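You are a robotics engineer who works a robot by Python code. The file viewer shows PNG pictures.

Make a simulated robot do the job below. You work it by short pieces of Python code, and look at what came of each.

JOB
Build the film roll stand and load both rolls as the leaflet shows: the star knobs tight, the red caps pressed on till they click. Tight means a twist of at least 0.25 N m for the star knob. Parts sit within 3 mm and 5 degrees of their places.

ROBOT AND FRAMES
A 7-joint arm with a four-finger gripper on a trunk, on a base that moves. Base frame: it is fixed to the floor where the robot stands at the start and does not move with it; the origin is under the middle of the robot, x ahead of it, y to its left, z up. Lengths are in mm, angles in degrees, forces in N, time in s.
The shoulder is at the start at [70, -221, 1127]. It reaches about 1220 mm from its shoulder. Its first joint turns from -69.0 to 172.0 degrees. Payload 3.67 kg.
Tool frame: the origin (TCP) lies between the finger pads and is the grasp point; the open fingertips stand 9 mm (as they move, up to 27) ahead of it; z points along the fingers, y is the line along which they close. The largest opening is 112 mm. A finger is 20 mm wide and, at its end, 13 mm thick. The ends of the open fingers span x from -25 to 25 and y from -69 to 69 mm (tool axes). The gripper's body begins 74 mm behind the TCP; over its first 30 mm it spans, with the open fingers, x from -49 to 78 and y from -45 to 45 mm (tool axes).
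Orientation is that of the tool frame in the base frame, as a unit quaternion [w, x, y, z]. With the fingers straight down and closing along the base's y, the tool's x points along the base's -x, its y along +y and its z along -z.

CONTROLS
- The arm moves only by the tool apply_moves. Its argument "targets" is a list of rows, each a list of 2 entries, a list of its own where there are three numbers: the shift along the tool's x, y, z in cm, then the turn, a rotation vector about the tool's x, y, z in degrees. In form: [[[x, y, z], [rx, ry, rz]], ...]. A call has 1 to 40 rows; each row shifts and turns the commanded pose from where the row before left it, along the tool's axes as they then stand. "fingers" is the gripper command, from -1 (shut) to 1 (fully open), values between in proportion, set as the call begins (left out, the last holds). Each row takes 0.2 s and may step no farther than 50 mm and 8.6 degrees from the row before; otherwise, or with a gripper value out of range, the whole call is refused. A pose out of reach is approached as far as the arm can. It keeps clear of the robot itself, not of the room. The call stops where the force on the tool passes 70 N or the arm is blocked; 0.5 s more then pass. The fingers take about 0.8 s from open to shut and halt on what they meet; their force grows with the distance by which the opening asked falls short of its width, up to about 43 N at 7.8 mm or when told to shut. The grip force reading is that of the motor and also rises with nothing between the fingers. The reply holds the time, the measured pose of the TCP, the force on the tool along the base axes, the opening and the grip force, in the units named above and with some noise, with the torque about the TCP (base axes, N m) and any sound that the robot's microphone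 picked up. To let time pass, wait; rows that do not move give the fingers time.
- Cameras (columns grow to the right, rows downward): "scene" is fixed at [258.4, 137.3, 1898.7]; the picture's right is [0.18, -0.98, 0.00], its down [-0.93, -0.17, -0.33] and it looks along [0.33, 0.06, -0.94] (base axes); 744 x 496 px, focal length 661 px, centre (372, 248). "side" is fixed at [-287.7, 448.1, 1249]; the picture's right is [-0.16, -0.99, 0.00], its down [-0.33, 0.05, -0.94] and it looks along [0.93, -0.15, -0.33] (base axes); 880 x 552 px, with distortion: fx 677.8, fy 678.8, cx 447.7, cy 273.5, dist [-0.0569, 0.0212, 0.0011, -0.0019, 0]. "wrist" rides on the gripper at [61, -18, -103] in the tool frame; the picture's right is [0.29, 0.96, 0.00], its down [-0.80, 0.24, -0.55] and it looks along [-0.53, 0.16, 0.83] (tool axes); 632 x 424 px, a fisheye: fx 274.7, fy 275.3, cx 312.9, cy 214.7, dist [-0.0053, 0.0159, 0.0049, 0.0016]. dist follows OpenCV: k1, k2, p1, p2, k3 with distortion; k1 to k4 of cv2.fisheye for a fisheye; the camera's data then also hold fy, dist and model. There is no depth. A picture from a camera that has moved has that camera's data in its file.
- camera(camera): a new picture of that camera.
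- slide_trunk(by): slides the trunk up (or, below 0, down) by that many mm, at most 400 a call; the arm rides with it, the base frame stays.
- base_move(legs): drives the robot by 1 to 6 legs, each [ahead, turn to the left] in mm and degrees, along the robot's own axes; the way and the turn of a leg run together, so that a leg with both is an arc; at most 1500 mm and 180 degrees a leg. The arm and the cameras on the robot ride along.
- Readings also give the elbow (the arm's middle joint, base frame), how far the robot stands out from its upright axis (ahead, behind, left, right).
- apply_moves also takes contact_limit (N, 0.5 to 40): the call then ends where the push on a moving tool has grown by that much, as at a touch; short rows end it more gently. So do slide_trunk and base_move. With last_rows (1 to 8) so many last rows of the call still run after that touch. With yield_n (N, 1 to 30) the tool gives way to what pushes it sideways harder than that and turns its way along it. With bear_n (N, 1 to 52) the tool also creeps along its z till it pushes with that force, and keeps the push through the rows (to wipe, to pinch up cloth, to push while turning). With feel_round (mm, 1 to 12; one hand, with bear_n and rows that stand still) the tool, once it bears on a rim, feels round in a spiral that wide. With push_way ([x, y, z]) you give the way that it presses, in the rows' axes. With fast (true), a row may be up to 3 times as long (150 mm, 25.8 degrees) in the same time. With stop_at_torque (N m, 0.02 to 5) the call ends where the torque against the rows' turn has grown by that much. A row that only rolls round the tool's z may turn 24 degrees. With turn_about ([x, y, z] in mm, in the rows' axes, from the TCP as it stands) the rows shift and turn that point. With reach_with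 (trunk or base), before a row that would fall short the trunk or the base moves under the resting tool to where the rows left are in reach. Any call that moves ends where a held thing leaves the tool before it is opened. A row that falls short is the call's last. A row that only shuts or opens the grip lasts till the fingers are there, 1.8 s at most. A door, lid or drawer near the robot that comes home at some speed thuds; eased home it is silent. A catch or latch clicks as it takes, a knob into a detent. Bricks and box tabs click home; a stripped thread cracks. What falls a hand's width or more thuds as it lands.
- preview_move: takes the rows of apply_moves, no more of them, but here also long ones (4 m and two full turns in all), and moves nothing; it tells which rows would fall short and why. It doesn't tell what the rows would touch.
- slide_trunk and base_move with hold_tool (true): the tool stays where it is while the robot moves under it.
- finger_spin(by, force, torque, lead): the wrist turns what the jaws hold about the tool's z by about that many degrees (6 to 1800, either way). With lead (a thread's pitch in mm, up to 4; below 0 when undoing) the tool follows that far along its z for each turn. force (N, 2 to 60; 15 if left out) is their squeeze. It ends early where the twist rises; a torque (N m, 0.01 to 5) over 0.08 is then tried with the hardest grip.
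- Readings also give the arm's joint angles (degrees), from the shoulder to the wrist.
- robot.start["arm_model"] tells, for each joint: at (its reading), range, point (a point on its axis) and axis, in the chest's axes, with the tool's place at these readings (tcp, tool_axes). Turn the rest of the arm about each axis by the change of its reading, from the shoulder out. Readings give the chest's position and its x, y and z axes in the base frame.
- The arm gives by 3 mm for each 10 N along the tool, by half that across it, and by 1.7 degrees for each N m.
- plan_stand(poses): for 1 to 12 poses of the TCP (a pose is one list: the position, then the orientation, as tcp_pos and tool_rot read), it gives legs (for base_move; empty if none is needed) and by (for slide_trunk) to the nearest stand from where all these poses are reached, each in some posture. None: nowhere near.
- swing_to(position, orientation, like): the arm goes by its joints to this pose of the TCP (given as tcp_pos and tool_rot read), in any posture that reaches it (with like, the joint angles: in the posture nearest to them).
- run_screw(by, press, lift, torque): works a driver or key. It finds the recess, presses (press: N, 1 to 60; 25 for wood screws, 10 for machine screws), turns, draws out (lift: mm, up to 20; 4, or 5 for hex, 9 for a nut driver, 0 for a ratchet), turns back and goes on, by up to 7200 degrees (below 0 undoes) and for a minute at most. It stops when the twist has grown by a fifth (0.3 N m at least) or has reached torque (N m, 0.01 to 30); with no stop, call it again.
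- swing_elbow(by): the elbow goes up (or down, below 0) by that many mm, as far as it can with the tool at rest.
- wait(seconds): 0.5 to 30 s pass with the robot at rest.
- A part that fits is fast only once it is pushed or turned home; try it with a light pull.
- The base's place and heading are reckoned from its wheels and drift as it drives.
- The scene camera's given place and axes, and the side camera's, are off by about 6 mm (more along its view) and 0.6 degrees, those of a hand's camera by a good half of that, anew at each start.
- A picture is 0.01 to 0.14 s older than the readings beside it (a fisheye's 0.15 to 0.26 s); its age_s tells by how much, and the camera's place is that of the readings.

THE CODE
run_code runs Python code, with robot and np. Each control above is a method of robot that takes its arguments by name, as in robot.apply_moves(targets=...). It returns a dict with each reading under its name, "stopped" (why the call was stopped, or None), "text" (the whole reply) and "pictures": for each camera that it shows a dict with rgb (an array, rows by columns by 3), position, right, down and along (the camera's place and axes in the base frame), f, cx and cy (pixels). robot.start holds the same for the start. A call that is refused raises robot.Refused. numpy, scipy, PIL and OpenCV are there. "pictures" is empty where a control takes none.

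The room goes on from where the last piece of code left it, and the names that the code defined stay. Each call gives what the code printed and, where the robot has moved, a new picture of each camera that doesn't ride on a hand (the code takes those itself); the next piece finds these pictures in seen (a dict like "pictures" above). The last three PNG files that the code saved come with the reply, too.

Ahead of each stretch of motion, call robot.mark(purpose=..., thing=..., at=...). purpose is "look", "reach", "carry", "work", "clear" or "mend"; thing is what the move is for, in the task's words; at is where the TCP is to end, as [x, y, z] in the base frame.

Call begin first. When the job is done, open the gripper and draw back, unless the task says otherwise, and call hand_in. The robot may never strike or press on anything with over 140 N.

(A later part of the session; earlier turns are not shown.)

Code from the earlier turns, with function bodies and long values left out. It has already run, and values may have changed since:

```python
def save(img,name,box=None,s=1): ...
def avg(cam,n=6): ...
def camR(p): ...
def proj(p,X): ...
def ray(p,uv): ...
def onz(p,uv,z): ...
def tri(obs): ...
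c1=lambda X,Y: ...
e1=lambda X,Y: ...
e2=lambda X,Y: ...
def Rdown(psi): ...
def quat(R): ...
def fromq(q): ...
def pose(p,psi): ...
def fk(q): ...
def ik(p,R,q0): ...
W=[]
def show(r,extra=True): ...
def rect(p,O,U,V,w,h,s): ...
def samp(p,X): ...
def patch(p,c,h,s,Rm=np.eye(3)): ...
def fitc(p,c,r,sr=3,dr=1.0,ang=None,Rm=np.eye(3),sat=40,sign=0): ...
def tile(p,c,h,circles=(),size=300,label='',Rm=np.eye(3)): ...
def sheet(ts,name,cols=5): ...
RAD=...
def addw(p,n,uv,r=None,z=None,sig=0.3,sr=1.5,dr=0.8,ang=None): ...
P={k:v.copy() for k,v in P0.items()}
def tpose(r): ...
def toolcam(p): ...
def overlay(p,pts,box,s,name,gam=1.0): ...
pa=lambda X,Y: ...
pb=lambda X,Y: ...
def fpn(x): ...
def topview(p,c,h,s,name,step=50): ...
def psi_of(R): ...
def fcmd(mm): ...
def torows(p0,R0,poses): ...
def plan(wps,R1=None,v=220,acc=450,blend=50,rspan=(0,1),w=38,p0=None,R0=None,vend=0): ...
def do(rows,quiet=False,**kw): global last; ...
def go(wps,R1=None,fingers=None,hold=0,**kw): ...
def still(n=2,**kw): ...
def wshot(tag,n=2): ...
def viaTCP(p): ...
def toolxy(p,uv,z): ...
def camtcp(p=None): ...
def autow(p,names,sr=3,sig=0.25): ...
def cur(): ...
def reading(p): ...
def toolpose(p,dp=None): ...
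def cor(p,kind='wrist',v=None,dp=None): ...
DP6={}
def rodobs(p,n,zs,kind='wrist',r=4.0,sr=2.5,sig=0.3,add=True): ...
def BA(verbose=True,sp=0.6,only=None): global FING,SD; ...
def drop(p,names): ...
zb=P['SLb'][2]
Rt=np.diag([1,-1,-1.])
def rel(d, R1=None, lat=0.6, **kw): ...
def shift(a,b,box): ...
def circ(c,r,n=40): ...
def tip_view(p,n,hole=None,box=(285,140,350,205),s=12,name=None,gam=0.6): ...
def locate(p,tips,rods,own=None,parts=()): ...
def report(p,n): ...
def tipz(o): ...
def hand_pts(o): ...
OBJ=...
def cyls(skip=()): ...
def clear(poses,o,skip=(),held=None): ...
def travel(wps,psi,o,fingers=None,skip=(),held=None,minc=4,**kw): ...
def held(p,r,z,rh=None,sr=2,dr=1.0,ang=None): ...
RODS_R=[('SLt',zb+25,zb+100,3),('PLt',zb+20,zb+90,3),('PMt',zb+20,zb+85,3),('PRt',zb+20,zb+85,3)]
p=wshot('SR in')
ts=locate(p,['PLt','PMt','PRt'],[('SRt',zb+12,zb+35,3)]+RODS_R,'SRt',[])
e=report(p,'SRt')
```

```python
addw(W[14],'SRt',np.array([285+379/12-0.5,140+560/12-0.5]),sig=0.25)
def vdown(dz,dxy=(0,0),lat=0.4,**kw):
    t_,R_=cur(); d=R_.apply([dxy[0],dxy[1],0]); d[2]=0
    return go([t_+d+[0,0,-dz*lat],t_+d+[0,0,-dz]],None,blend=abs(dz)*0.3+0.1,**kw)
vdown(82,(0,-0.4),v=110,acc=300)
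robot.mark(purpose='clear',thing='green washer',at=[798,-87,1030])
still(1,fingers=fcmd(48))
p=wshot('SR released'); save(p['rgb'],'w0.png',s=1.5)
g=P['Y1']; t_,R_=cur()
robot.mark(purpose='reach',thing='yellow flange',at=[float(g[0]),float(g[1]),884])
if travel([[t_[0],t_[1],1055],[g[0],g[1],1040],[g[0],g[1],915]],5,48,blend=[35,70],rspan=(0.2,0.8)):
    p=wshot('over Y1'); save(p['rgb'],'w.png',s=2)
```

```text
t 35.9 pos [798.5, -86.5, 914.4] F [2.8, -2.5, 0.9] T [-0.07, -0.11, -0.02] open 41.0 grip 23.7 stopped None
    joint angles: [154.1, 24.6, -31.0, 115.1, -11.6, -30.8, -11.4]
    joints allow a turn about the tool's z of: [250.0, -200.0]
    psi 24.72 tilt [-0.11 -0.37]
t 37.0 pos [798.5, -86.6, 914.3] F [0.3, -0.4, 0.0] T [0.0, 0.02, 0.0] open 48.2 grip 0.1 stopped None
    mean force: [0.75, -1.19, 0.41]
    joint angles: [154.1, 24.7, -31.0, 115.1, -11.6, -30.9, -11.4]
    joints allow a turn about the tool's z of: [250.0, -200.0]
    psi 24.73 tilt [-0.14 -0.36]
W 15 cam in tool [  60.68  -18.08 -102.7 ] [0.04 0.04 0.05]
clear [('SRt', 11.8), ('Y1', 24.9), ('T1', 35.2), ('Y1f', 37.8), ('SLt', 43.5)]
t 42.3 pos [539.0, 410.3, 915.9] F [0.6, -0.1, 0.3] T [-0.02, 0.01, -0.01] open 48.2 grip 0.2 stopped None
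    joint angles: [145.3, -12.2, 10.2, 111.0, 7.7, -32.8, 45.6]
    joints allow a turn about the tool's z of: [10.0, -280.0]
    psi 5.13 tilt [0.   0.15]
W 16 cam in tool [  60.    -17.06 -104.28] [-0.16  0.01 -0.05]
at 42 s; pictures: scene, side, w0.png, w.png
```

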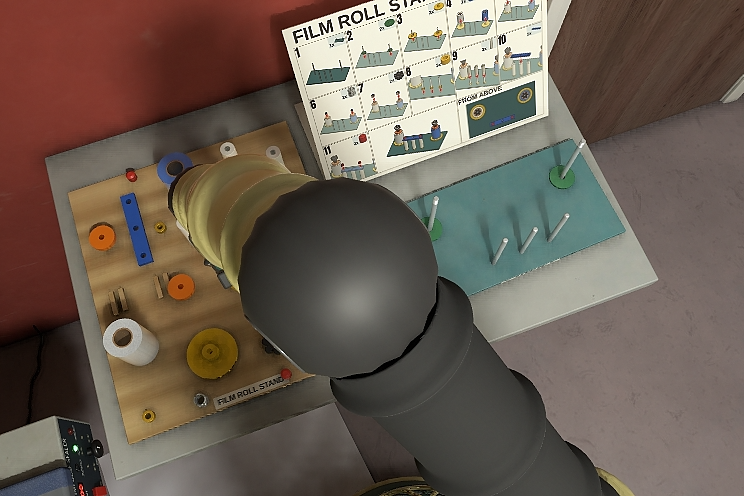

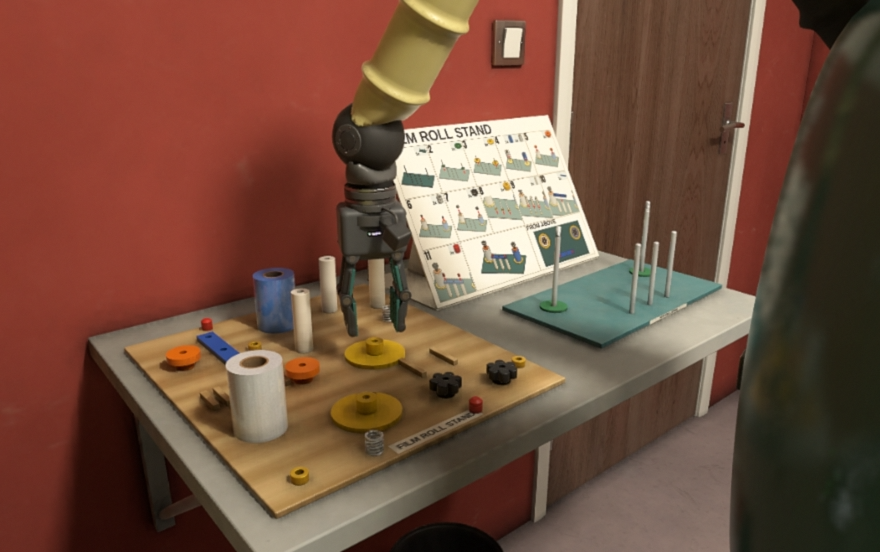

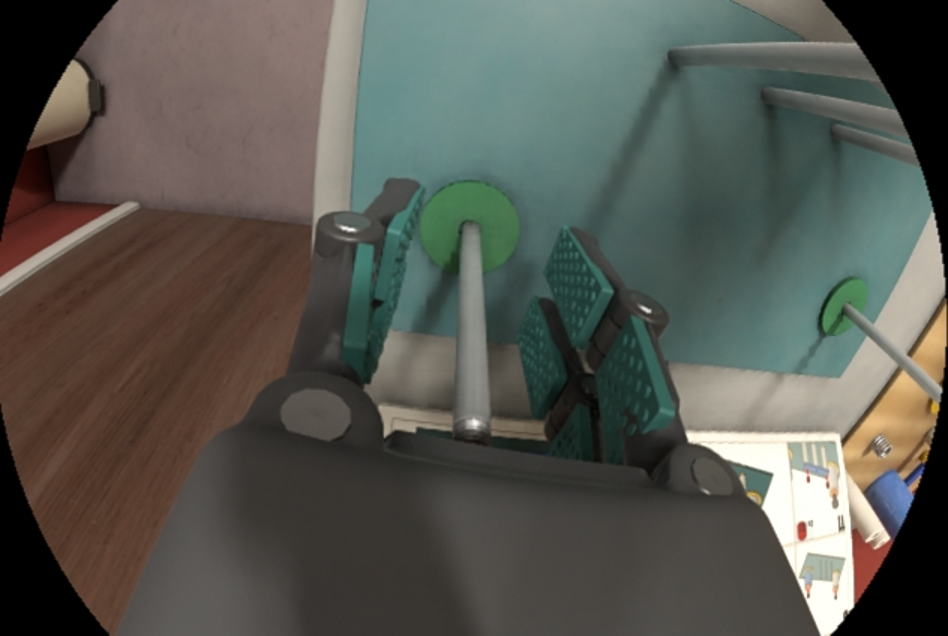

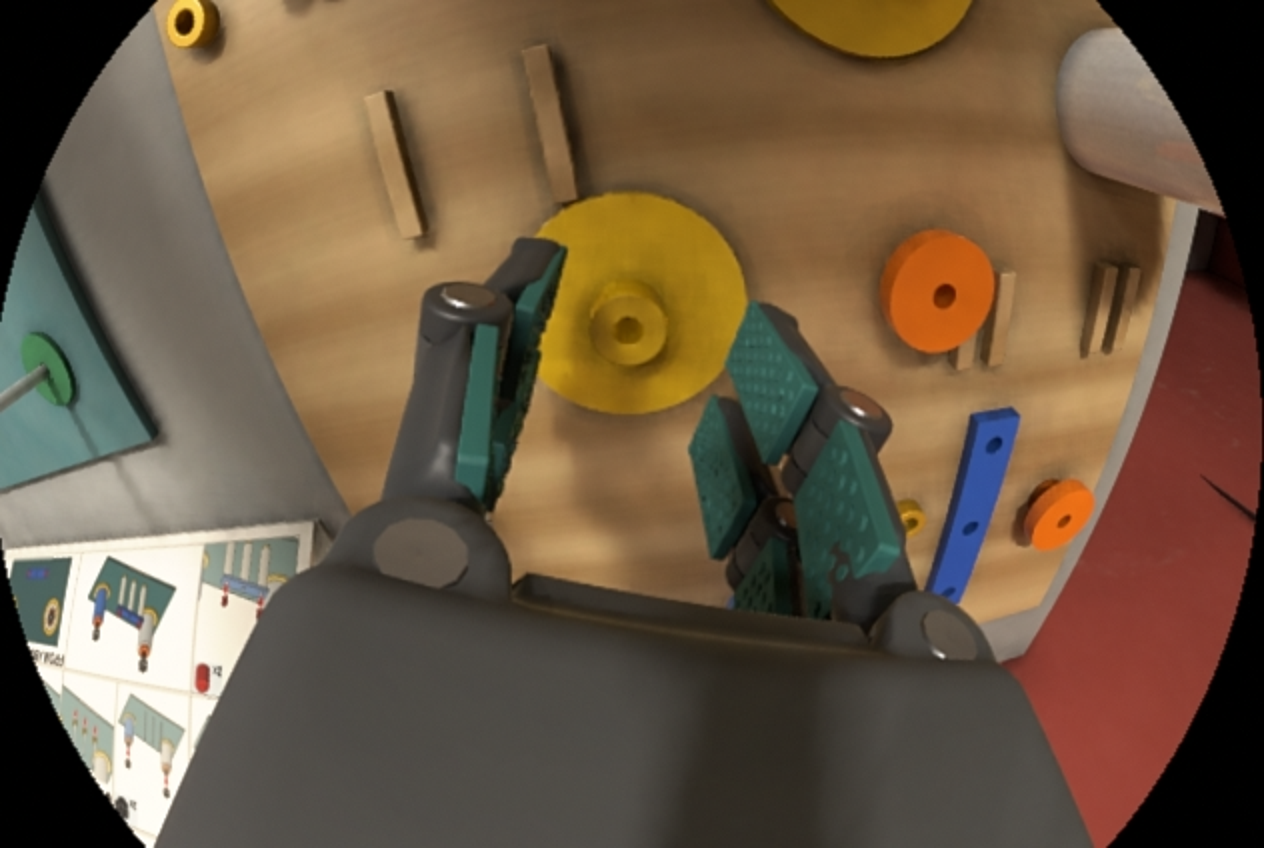

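```python
p=W[15]
locate(p,[],[('SRt',zb+25,zb+100,4),('SLt',zb+20,zb+80,3),('PLt',zb+15,zb+40,2),('PMt',zb+15,zb+55,3),('PRt',zb+15,zb+80,3)],'SRt',[])
p=W[16]
ts=autow(p,['Y1','O2','B3','B2','O1','C2'],sr=3); ts.append(rodobs(p,'SLt',[zb+15,zb+30]))
BA(only=2,sp=1.0); e=report(p,'Y1')
q=cor(p); c,rr,sc=fitc(q,P['Y1'],11.5,sr=1,dr=1); print('hub',c-P['Y1'],rr); ts.append(tile(q,c,16,[(c,rr)],250))
sheet(ts,'a.png',4)
if np.hypot(e[0],e[1])<5 and 40<e[2]<55:
    rel([e[0],e[1],e[2]-17],v=100,acc=250,lat=0.8,fingers=34)
    still(2,fingers=fcmd(12))
    p=wshot('Y1 gripped'); save(p['rgb'],'w.png',(200,60,440,280),4)
```

```text
SRt [(872, np.float64(-1.46), 3.8), (897, np.float64(-1.5), 3.9), (922, np.float64(-1.2), 3.8), (947, np.float64(-1.6), 3.9)]
SLt [(867, np.float64(-0.86), 3.9), (897, np.float64(-1.2), 3.8), (927, np.float64(-1.0), 4.0)]
PLt [(862, np.float64(-0.56), 3.9), (887, np.float64(-0.66), 4.0)]
PMt [(862, np.float64(-0.64), 4.1), (882, np.float64(-0.64), 4.1), (902, np.float64(-0.7), 4.1)]
PRt [(862, np.float64(-0.3), 4.2), (894, np.float64(-0.5), 4.2), (927, np.float64(-0.4), 4.2)]
SLt [(862, np.float64(1.1), 4.0), (877, np.float64(1.14), 3.9)]
chi2/n 0.52 wrist [-2.39  1.09 -3.24 -0.04  0.08 -0.49] sd [0.18 0.28 0.61 0.04 0.05 0.06] cam in tool [  61.16  -20.55 -106.8 ]
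wrist SL released [-0.74  0.16  0.   -0.02 -0.03  0.01] [] [('PRt', -0.9)]
wrist SR released [-1.3   0.38  0.   -0.01 -0.02 -0.03] [] []
Y1 in tool [-2.69 -0.58 49.  ] tool [538.07 410.68 917.  ] tilt [-0.01  0.15]
hub [-0.23 -0.05  0.  ] 11.895833333333334
t 43.5 pos [542.4, 409.8, 885.2] F [0.1, -1.0, 0.3] T [0.0, 0.02, -0.02] open 34.6 grip 0.0 stopped None
    joint angles: [142.3, -12.5, 9.7, 110.8, 7.8, -30.0, 45.3]
    joints allow a turn about the tool's z of: [10.0, -280.0]
    psi 5.11 tilt [-0.01  0.19]
t 44.6 pos [542.8, 409.9, 885.1] F [0.0, 0.0, 0.3] T [0.01, -0.04, 0.02] open 19.9 grip 42.0 stopped None
    mean force: [-0.18, 0.18, 0.64]
    joint angles: [142.2, -12.5, 9.7, 110.8, 7.8, -29.9, 45.3]
    joints allow a turn about the tool's z of: [10.0, -280.0]
    psi 5.12 tilt [0.02 0.21]
W 17 cam in tool [  61.23  -17.35 -103.98] [-0.04  0.06 -0.07]
at 45 s; pictures: scene, side, a.png, w.png
```

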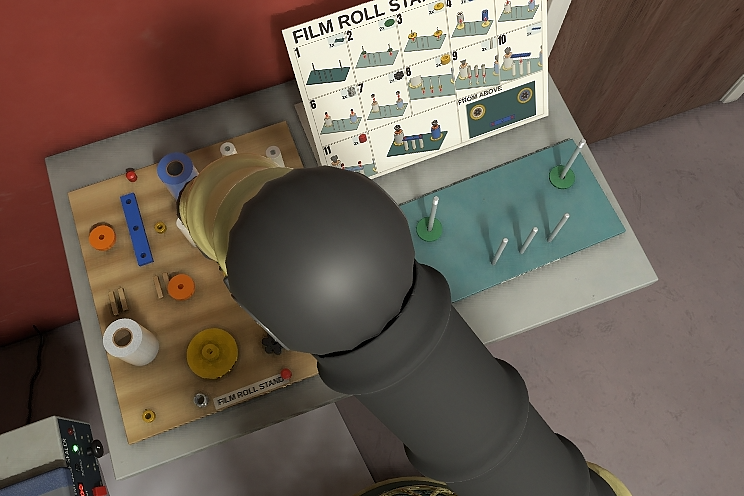

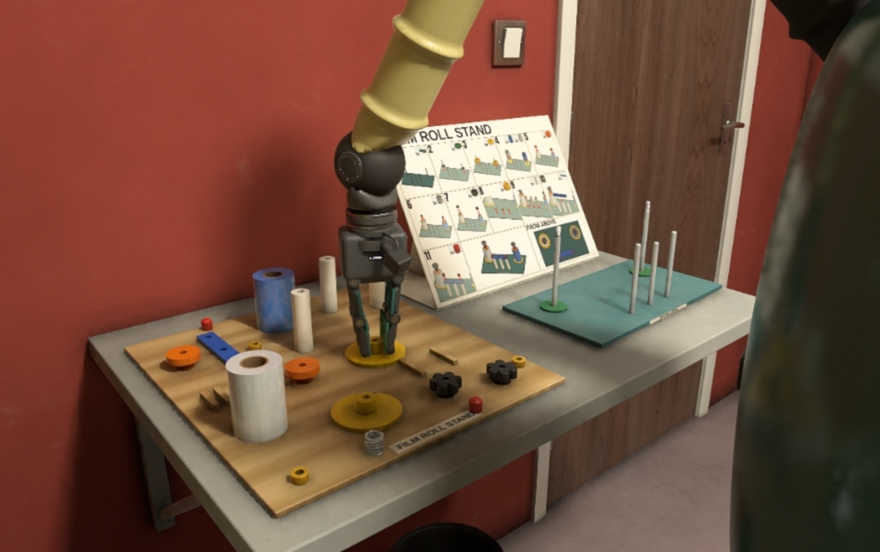

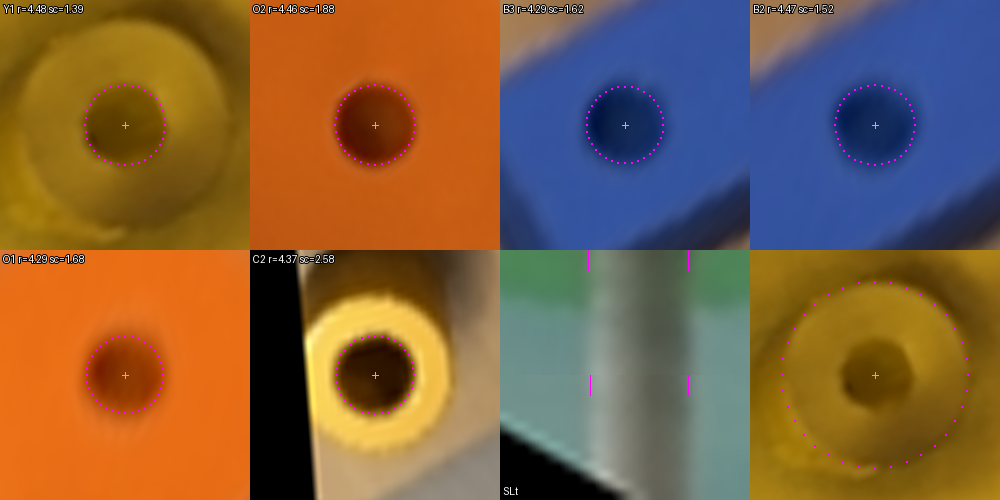

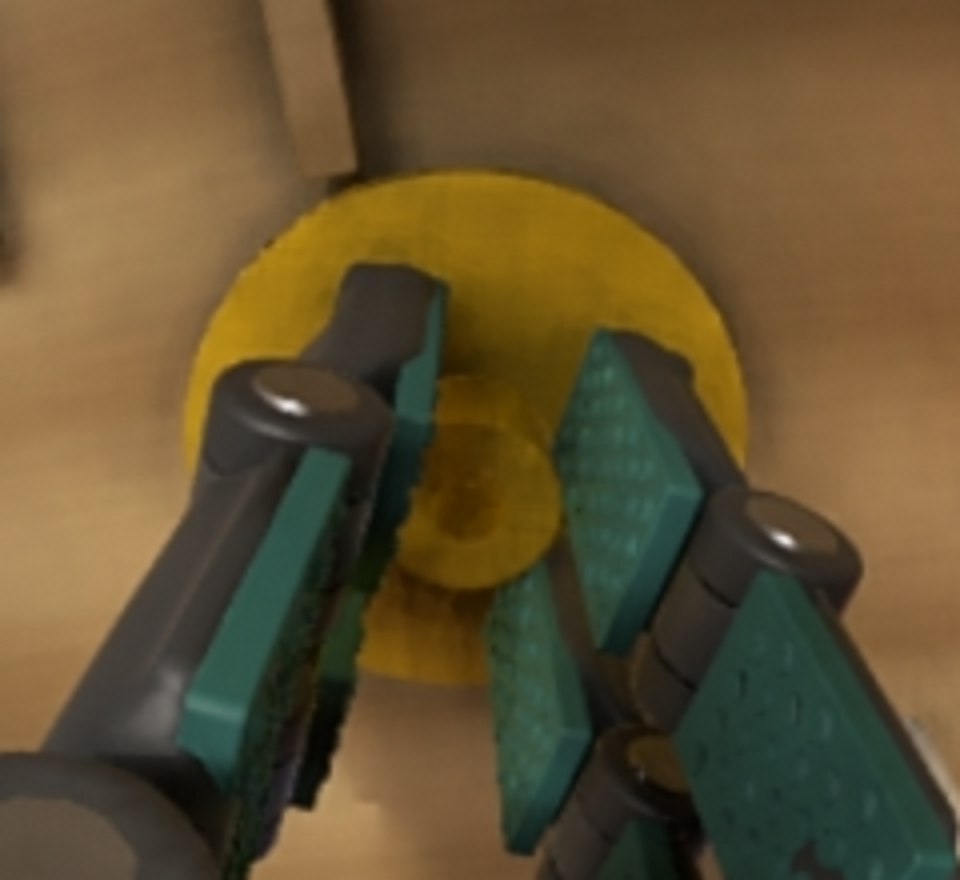

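```python
OBJ.pop('Y1',None); g=P['SLt']; t_,R_=cur()
robot.mark(purpose='carry',thing='yellow flange',at=[float(g[0]),float(g[1]),913])
if travel([[t_[0],t_[1],1000],[g[0]-25,g[1]+60,1095],[g[0],g[1],1090],[g[0],g[1],1042]],0,20,held=(40,39),blend=[70,60,30],rspan=(0.1,0.7)):
    p=wshot('over SL Y'); save(p['rgb'],'w.png',s=2)
    RODS_L=[('SRt',zb+25,zb+100,3),('PLt',zb+20,zb+95,3),('PMt',zb+20,zb+88,3),('PRt',zb+20,zb+95,3)]
    ts=locate(p,['PLt','PMt','PRt'],RODS_L,None,['O2','T1','T3'])
    BA(only=1,sp=1.0); e=report(p,'SLt')
    cs,t=held(p,11.8,17,4.5,dr=0.4,ang=np.r_[np.arange(-60,241,4)]); ts.append(t)
    q=cor(p,'tool')
    for z in (33,36,39): print(z,fitc(q,[0,0,z],40,sr=2,dr=1.5,Rm=Rt,ang=np.r_[np.arange(-45,70,3),np.arange(170,195,3)]))
    sheet(ts,'a.png',6)
```

```text
clear [('SLt', 24.0), ('T1', 42.1), ('O2', 46.3), ('Y2f', 71.0), ('Sp1', 71.1)]
t 47.7 pos [662.8, 120.6, 1040.8] F [-0.3, 0.1, -0.2] T [0.0, 0.02, 0.0] open 19.9 grip 43.0 stopped None
    joint angles: [163.8, 7.0, -12.0, 123.5, -5.3, -39.4, 32.3]
    joints allow a turn about the tool's z of: [100.0, -260.0]
    psi 0.17 tilt [-0.06 -0.09]
W 18 cam in tool [  61.57  -16.36 -103.54] [ 0.05  0.1  -0.13]
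SRt [(872, np.float64(0.34), 4.0), (909, np.float64(0.2), 3.9), (947, np.float64(0.56), 4.2)]
PLt [(867, np.float64(0.86), 3.8), (904, np.float64(0.4), 3.8), (942, np.float64(0.3), 3.8)]
PMt [(867, np.float64(0.14), 4.0), (901, np.float64(0.24), 4.0), (935, np.float64(0.2), 3.9)]
PRt [(867, np.float64(0.14), 4.1), (904, np.float64(0.2), 4.0), (942, np.float64(0.24), 4.0)]
chi2/n 0.53 wrist [-2.37  1.12 -3.24 -0.05  0.09 -0.49] sd [0.18 0.28 0.61 0.04 0.05 0.06] cam in tool [  61.14  -20.52 -106.82]
wrist SR released [-1.34  0.41  0.   -0.   -0.02 -0.03] [] []
SLt in tool [-0.11  1.43 62.24] tool [ 662.84  121.01 1041.18] tilt [-0.08 -0.16]
held [-0.55  0.35 17.  ] 12.05 0.84
hole [-0.79  0.16 17.  ] 4.55 1.11
33 (array([-0.2 , -0.31, 33.  ]), 40.125, 1.3160631417846862)
36 (array([-1.54,  0.09, 36.  ]), 41.0, 1.315428854445806)
39 (array([-0.91, -0.05, 39.  ]), 40.0703125, 1.2711270606122775)
at 48 s; pictures: scene, side, w.png, a.png
```

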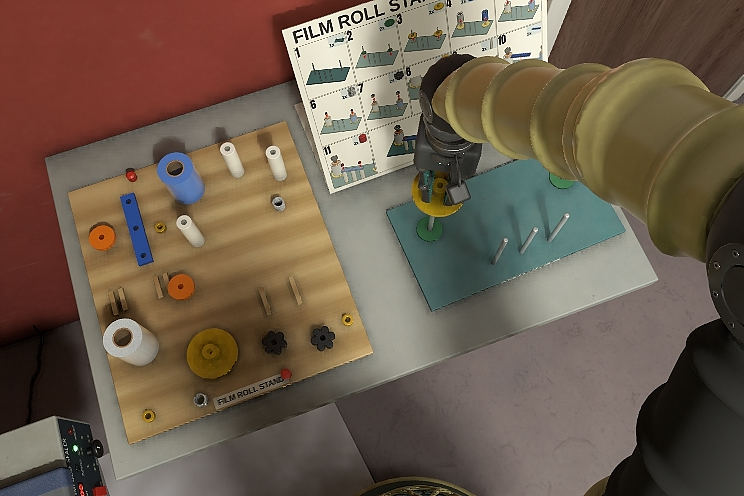

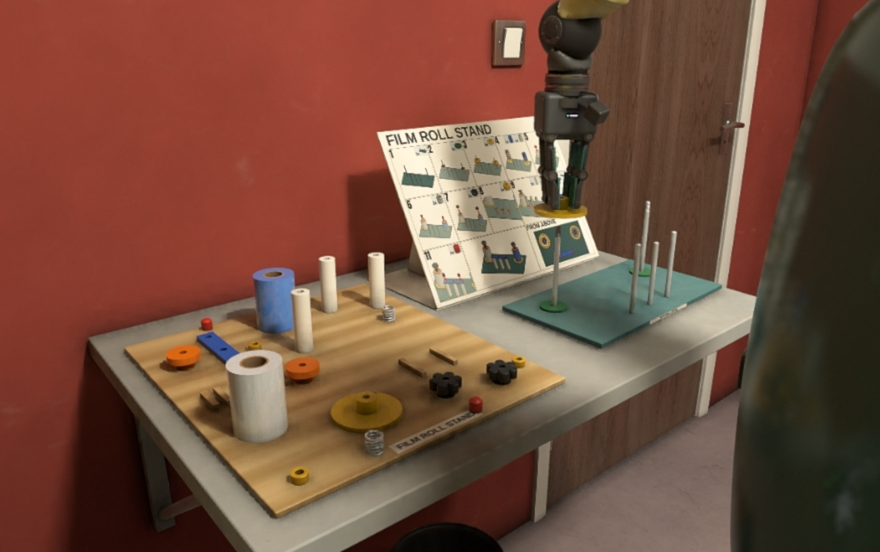

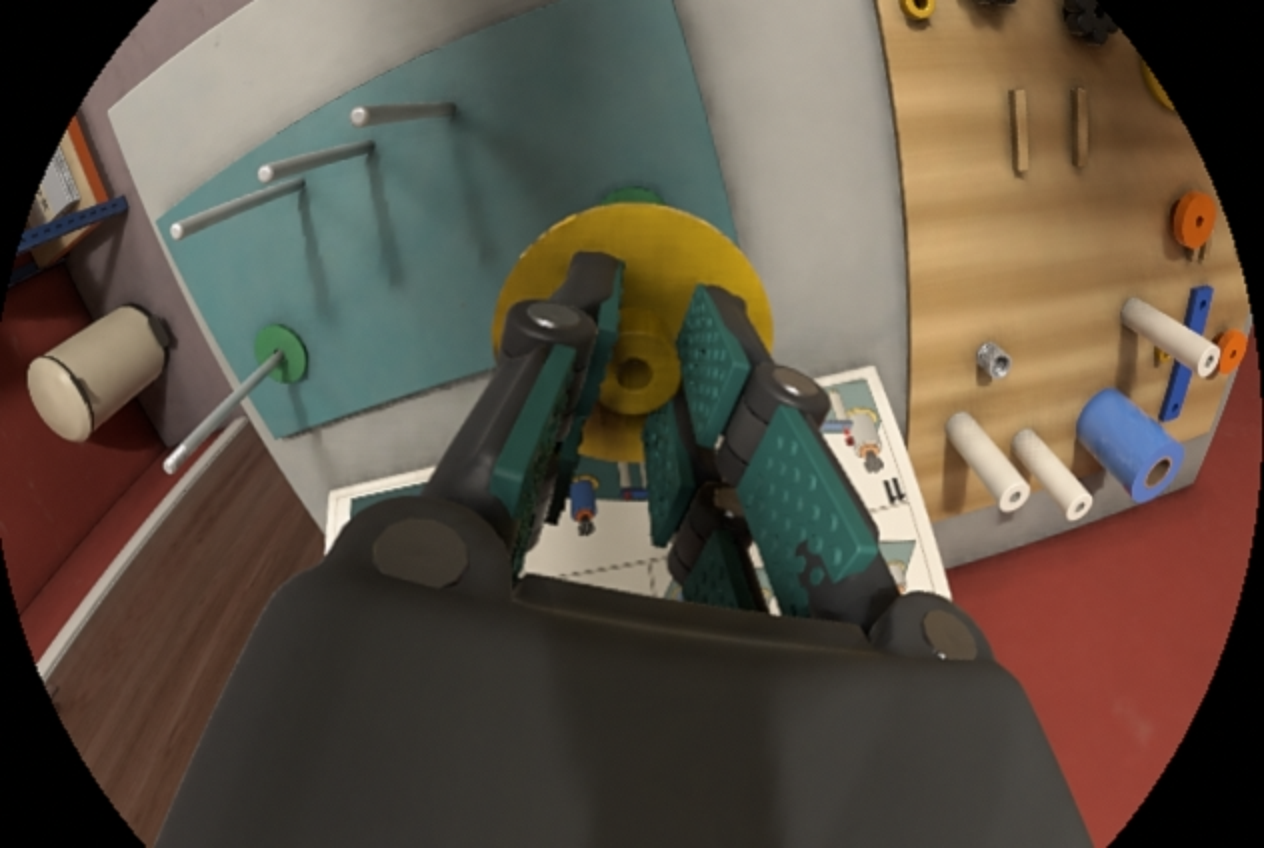

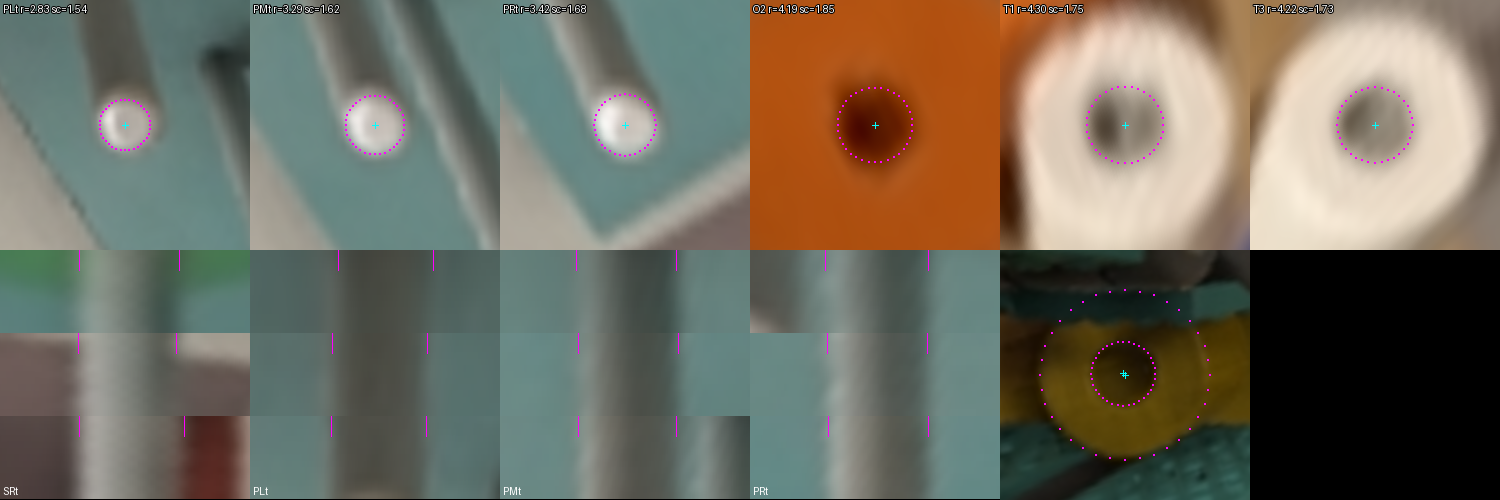

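```python
import io,contextlib
def loc(tag,n,tips,rods,parts=(),own=None):
    p=wshot(tag)
    with contextlib.redirect_stdout(io.StringIO()): ts=locate(p,tips,rods,own,parts)
    BA(False,sp=1.0)
    with contextlib.redirect_stdout(io.StringIO()): ts=locate(p,tips,rods,own,parts)
    BA(False,sp=1.0); print('dp',DP6[id(p)]); e=report(p,n); sheet(ts,'a.png',6); return p,e
def touched(r): return r['stopped'] is not None or 'touch' in r['text']
def enter(d,depth=13,lim=4):
    rows=[[[d[0]*0.07,d[1]*0.07,0.1],[0,0,0]],[[d[0]*0.03,d[1]*0.03,0.15],[0,0,0]]]+[[[0,0,0.15],[0,0,0]]]*2
    n=int(np.ceil((depth-5.5)/3)); rows+=[[[0,0,(depth-5.5)/n/10],[0,0,0]]]*n
    return do(rows,contact_limit=lim)
cH=np.array([-0.2,0.0])
rel([e[0]-cH[0],e[1]-cH[1],e[2]-43],v=60,acc=200,lat=0.9)
p,e=loc('SL tip Y','SLt',['PLt','PMt','PRt'],RODS_L,['O2','T1','T3'])
d=e[:2]-cH
if np.linalg.norm(d)<2.2:
    r=enter(d,14)
    p,e=loc('SL in Y','SLt',['PLt','PMt','PRt'],RODS_L,['O2','T3'])
    save(p['rgb'],'w.png',(200,60,440,280),4)
```

```text
t 48.7 pos [661.6, 123.4, 1021.8] F [-0.7, 0.2, -0.3] T [0.02, 0.01, 0.02] open 19.9 grip 42.7 stopped None
    joint angles: [162.1, 7.2, -11.9, 124.2, -5.2, -37.0, 32.3]
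    joints allow a turn about the tool's z of: [100.0, -260.0]
    psi 0.14 tilt [-0.1  -0.13]
W 19 cam in tool [  60.88  -19.06 -102.14] [-0.02  0.03 -0.17]
chi2/n 0.58 wrist [-2.36  1.13 -3.22 -0.06  0.09 -0.49] sd [0.18 0.28 0.61 0.04 0.05 0.06] cam in tool [  61.12  -20.51 -106.81]
chi2/n 0.53 wrist [-2.36  1.14 -3.22 -0.06  0.09 -0.49] sd [0.18 0.28 0.61 0.04 0.05 0.06] cam in tool [  61.12  -20.51 -106.82]
dp [ 0.89 -0.37  1.28 -0.02 -0.   -0.02]
SLt in tool [-0.26  0.04 43.58] tool [ 662.6   122.39 1022.41] tilt [-0.1  -0.15]
t 50.5 pos [662.3, 122.6, 1009.5] F [0.4, 0.1, 0.2] T [-0.02, -0.03, 0.02] open 19.9 grip 42.0 stopped None
    joint angles: [160.9, 7.3, -11.9, 124.5, -5.2, -35.5, 32.3]
    joints allow a turn about the tool's z of: [100.0, -260.0]
    psi 0.17 tilt [-0.06 -0.11]
W 20 cam in tool [  61.78  -18.06 -101.94] [ 0.    0.12 -0.12]
chi2/n 0.53 wrist [-2.39  1.15 -3.2  -0.07  0.08 -0.49] sd [0.17 0.28 0.61 0.04 0.05 0.06] cam in tool [  61.09  -20.53 -106.8 ]
chi2/n 0.53 wrist [-2.39  1.15 -3.21 -0.07  0.08 -0.5 ] sd [0.17 0.28 0.61 0.04 0.05 0.06] cam in tool [  61.09  -20.53 -106.81]
dp [ 0.66  0.31  0.54  0.11  0.09 -0.04]
SLt in tool [-0.12 -0.52 30.55] tool [ 662.7   122.82 1009.32] tilt [-0.15 -0.  ]
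at 51 s; pictures: scene, side, a.png, w.png
```

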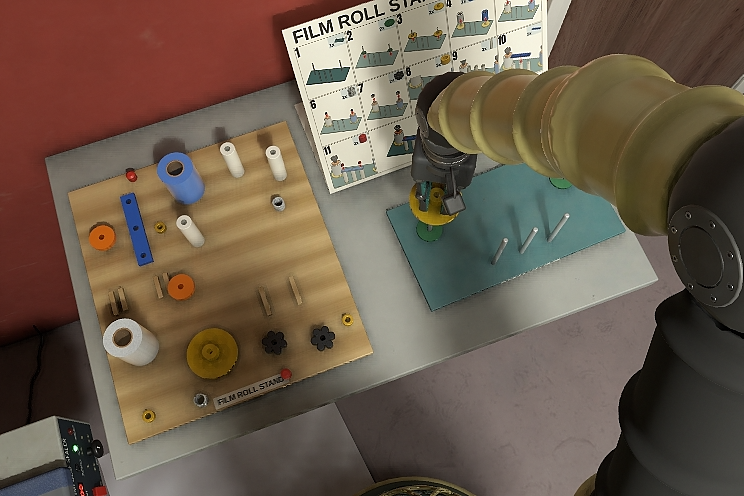

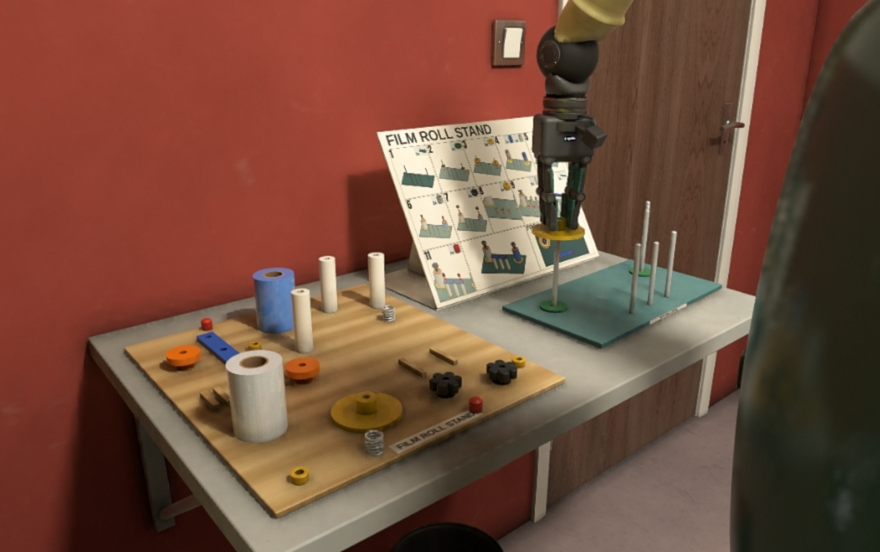

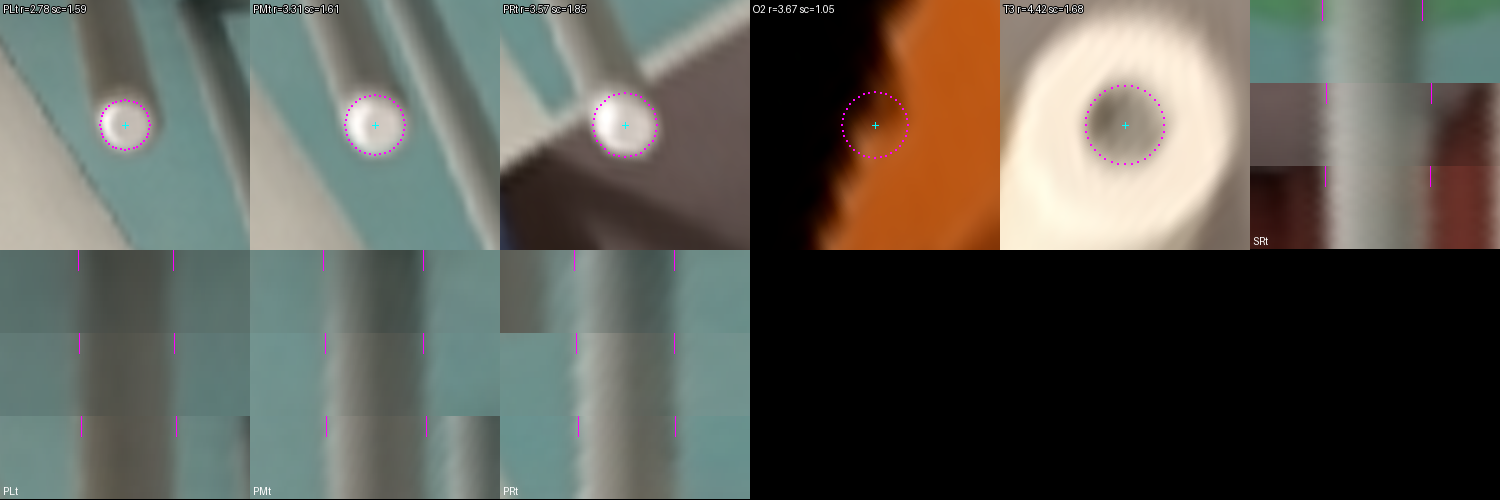

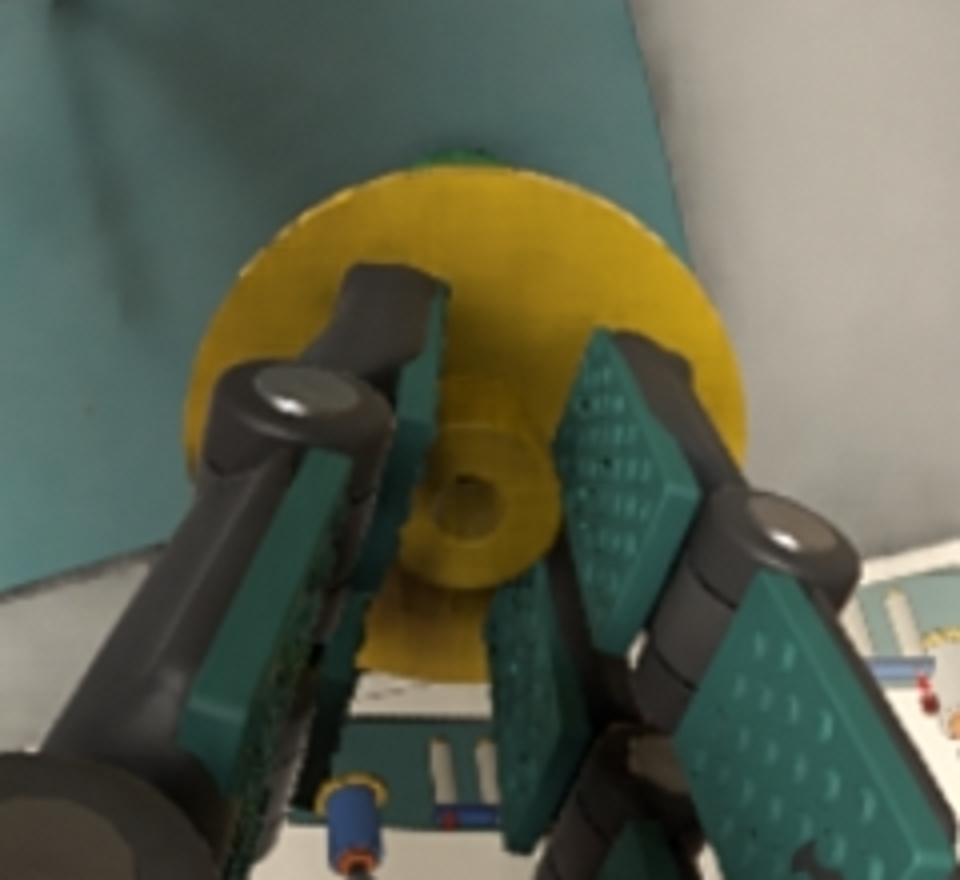

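```python
drop(W[20],['O2'])
vdown(97,(0,-0.4),v=110,acc=300)
robot.mark(purpose='clear',thing='yellow flange',at=[663,122,1030])
still(1,fingers=fcmd(34))
p=wshot('SL Y released'); save(p['rgb'],'w0.png',s=1.5)
g=P['Y2']; t_,R_=cur()
robot.mark(purpose='reach',thing='yellow flange',at=[float(g[0]),float(g[1]),885])
if travel([[t_[0],t_[1],1050],[g[0],g[1],1010],[g[0],g[1],915]],25,34,blend=[32,60],rspan=(0.2,0.8)):
    p=wshot('over Y2'); save(p['rgb'],'w.png',s=2)
```

```text
t 52.1 pos [662.9, 122.7, 911.3] F [-1.1, 0.0, -0.9] T [0.03, 0.01, 0.0] open 19.9 grip 42.5 stopped None
    joint angles: [150.8, 8.8, -11.4, 125.8, -4.9, -24.2, 32.0]
    joints allow a turn about the tool's z of: [130.0, -260.0]
    psi 0.19 tilt [-0.11 -0.12]
t 52.7 pos [663.3, 122.5, 911.0] F [0.3, -0.5, 0.3] T [-0.03, 0.03, 0.01] open 33.8 grip 0.1 stopped None
    mean force: [-0.33, 0.1, -0.4]
    joint angles: [150.8, 8.8, -11.4, 125.7, -5.0, -24.1, 32.0]
    joints allow a turn about the tool's z of: [130.0, -260.0]
    psi 0.19 tilt [-0.11 -0.1 ]
W 21 cam in tool [  61.88  -18.66 -103.14] [ 0.03  0.01 -0.07]
clear [('SLt', 8.6), ('Y2', 21.2), ('Y2f', 36.6), ('Sp2', 40.4), ('RW', 42.6)]
t 56.6 pos [393.3, 430.5, 915.9] F [0.6, -0.9, 1.5] T [-0.01, -0.01, -0.01] open 33.8 grip 0.1 stopped None
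    joint angles: [149.0, -13.7, 25.6, 117.5, -5.0, -29.2, 50.1]
    joints allow a turn about the tool's z of: [0.0, -280.0]
    psi 24.85 tilt [ 0.1  -0.28]
W 22 cam in tool [  60.83  -18.7  -103.51] [0.08 0.09 0.05]
at 57 s; pictures: scene, side, w0.png, w.png
```

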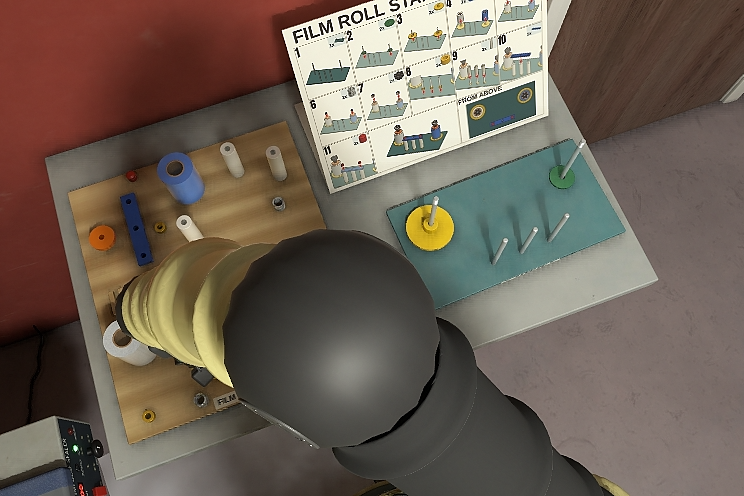

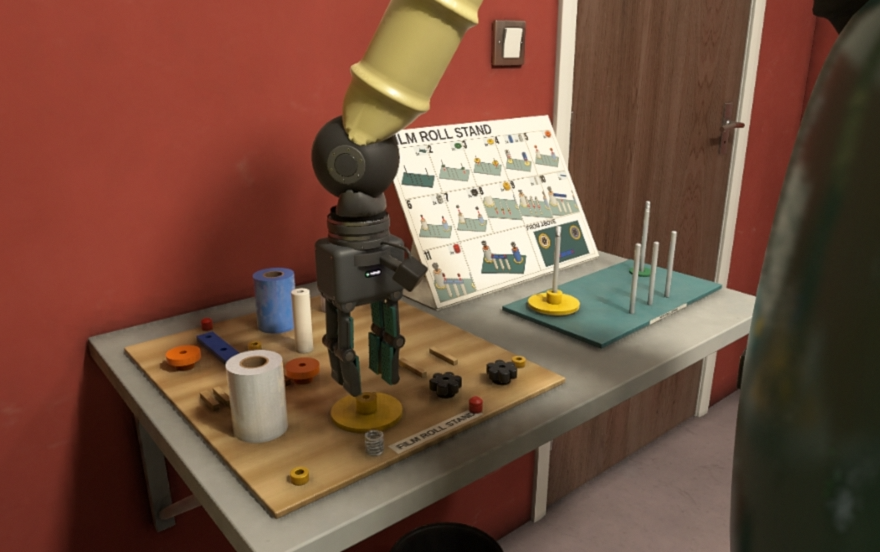

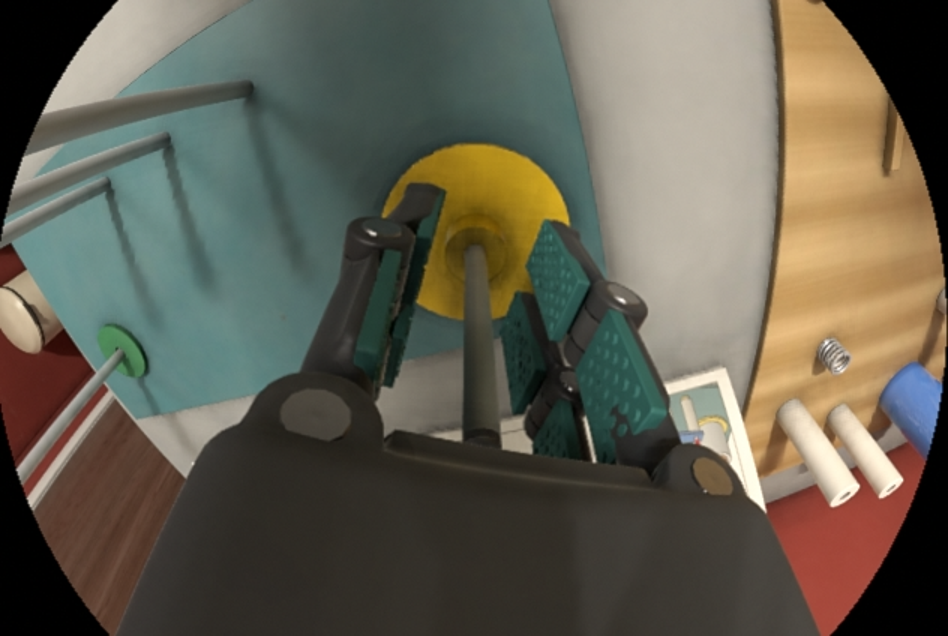

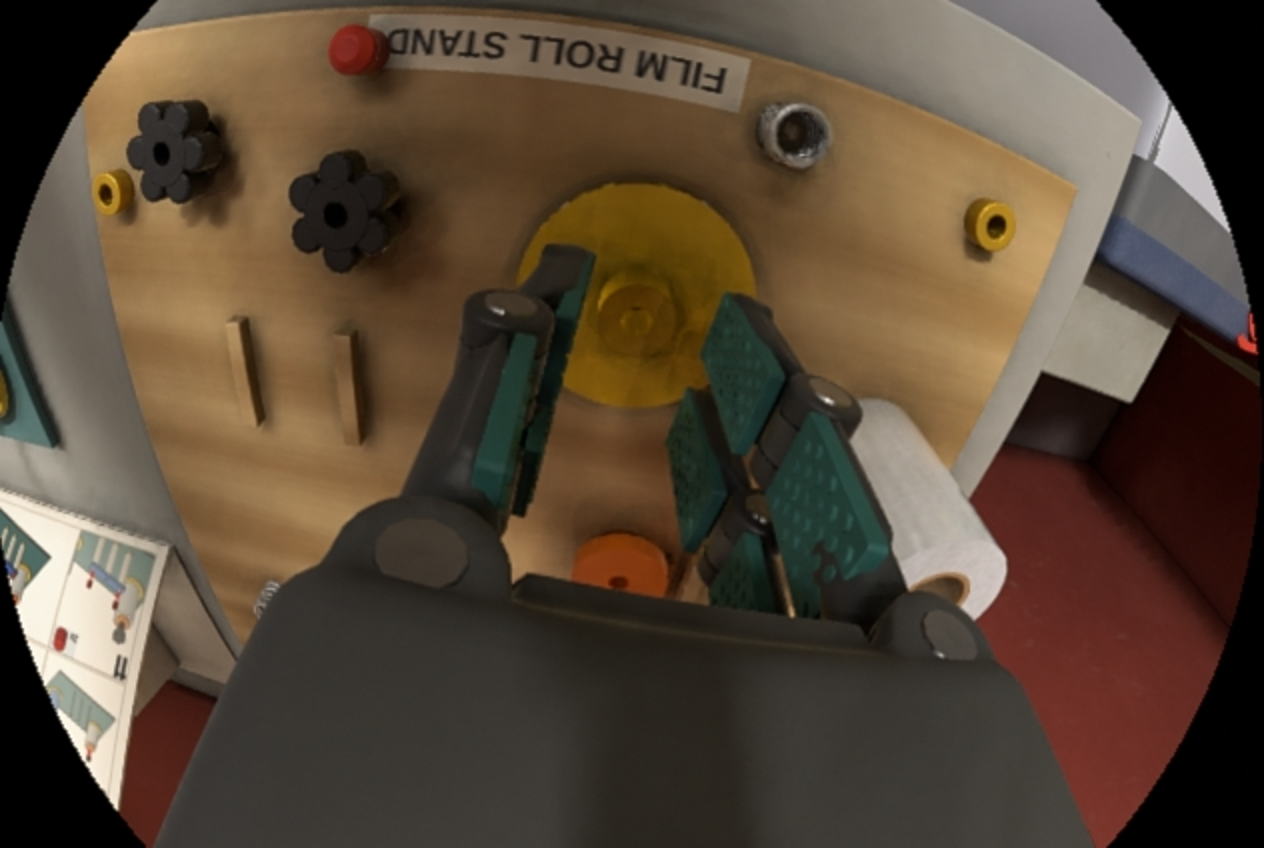

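```python
p=W[22]
ts=autow(p,['Y2','K1','K2','C2','C3','O2'],sr=3)
addw(p,'wFL',np.array((1076,188))/2-0.5,sig=0.6); addw(p,'R2',np.array((351,47))/2-0.5,sig=0.8); addw(p,'Sp2',np.array((797,137))/2-0.5,sig=0.8)
BA(only=1,sp=1.0); e=report(p,'Y2')
sheet(ts,'a.png',6)
if np.hypot(e[0],e[1])<5 and 40<e[2]<55:
    rel([e[0],e[1],e[2]-17],v=100,acc=250,lat=0.8)
    still(2,fingers=fcmd(12))
    p=wshot('Y2 gripped'); save(p['rgb'],'w.png',(200,60,440,280),4)
```

```text
chi2/n 0.53 wrist [-2.37  1.14 -3.32 -0.06  0.09 -0.48] sd [0.17 0.28 0.6  0.04 0.05 0.05] cam in tool [  61.16  -20.53 -106.89]
wrist SR released [-1.38  0.31  0.   -0.   -0.02 -0.03] [] []
Y2 in tool [ 0.79  0.3  48.35] tool [394.43 430.05 916.25] tilt [ 0.15 -0.31]
t 57.7 pos [394.3, 431.1, 884.2] F [1.2, -0.1, 0.2] T [0.02, 0.0, -0.02] open 33.8 grip 0.1 stopped None
    joint angles: [145.5, -13.8, 25.7, 117.4, -9.1, -26.3, 53.9]
    joints allow a turn about the tool's z of: [0.0, -280.0]
    psi 24.78 tilt [ 0.11 -0.23]
t 58.7 pos [394.8, 431.1, 884.0] F [-0.5, 0.2, -0.4] T [-0.02, 0.03, 0.04] open 19.9 grip 43.7 stopped None
    mean force: [0.12, -0.06, -0.07]
    joint angles: [145.4, -13.8, 25.7, 117.3, -9.1, -26.4, 53.8]
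    joints allow a turn about the tool's z of: [0.0, -280.0]
    psi 24.83 tilt [ 0.02 -0.33]
W 23 cam in tool [  62.06  -18.72 -102.9 ] [0.01 0.13 0.02]
at 59 s; pictures: scene, side, a.png, w.png
```

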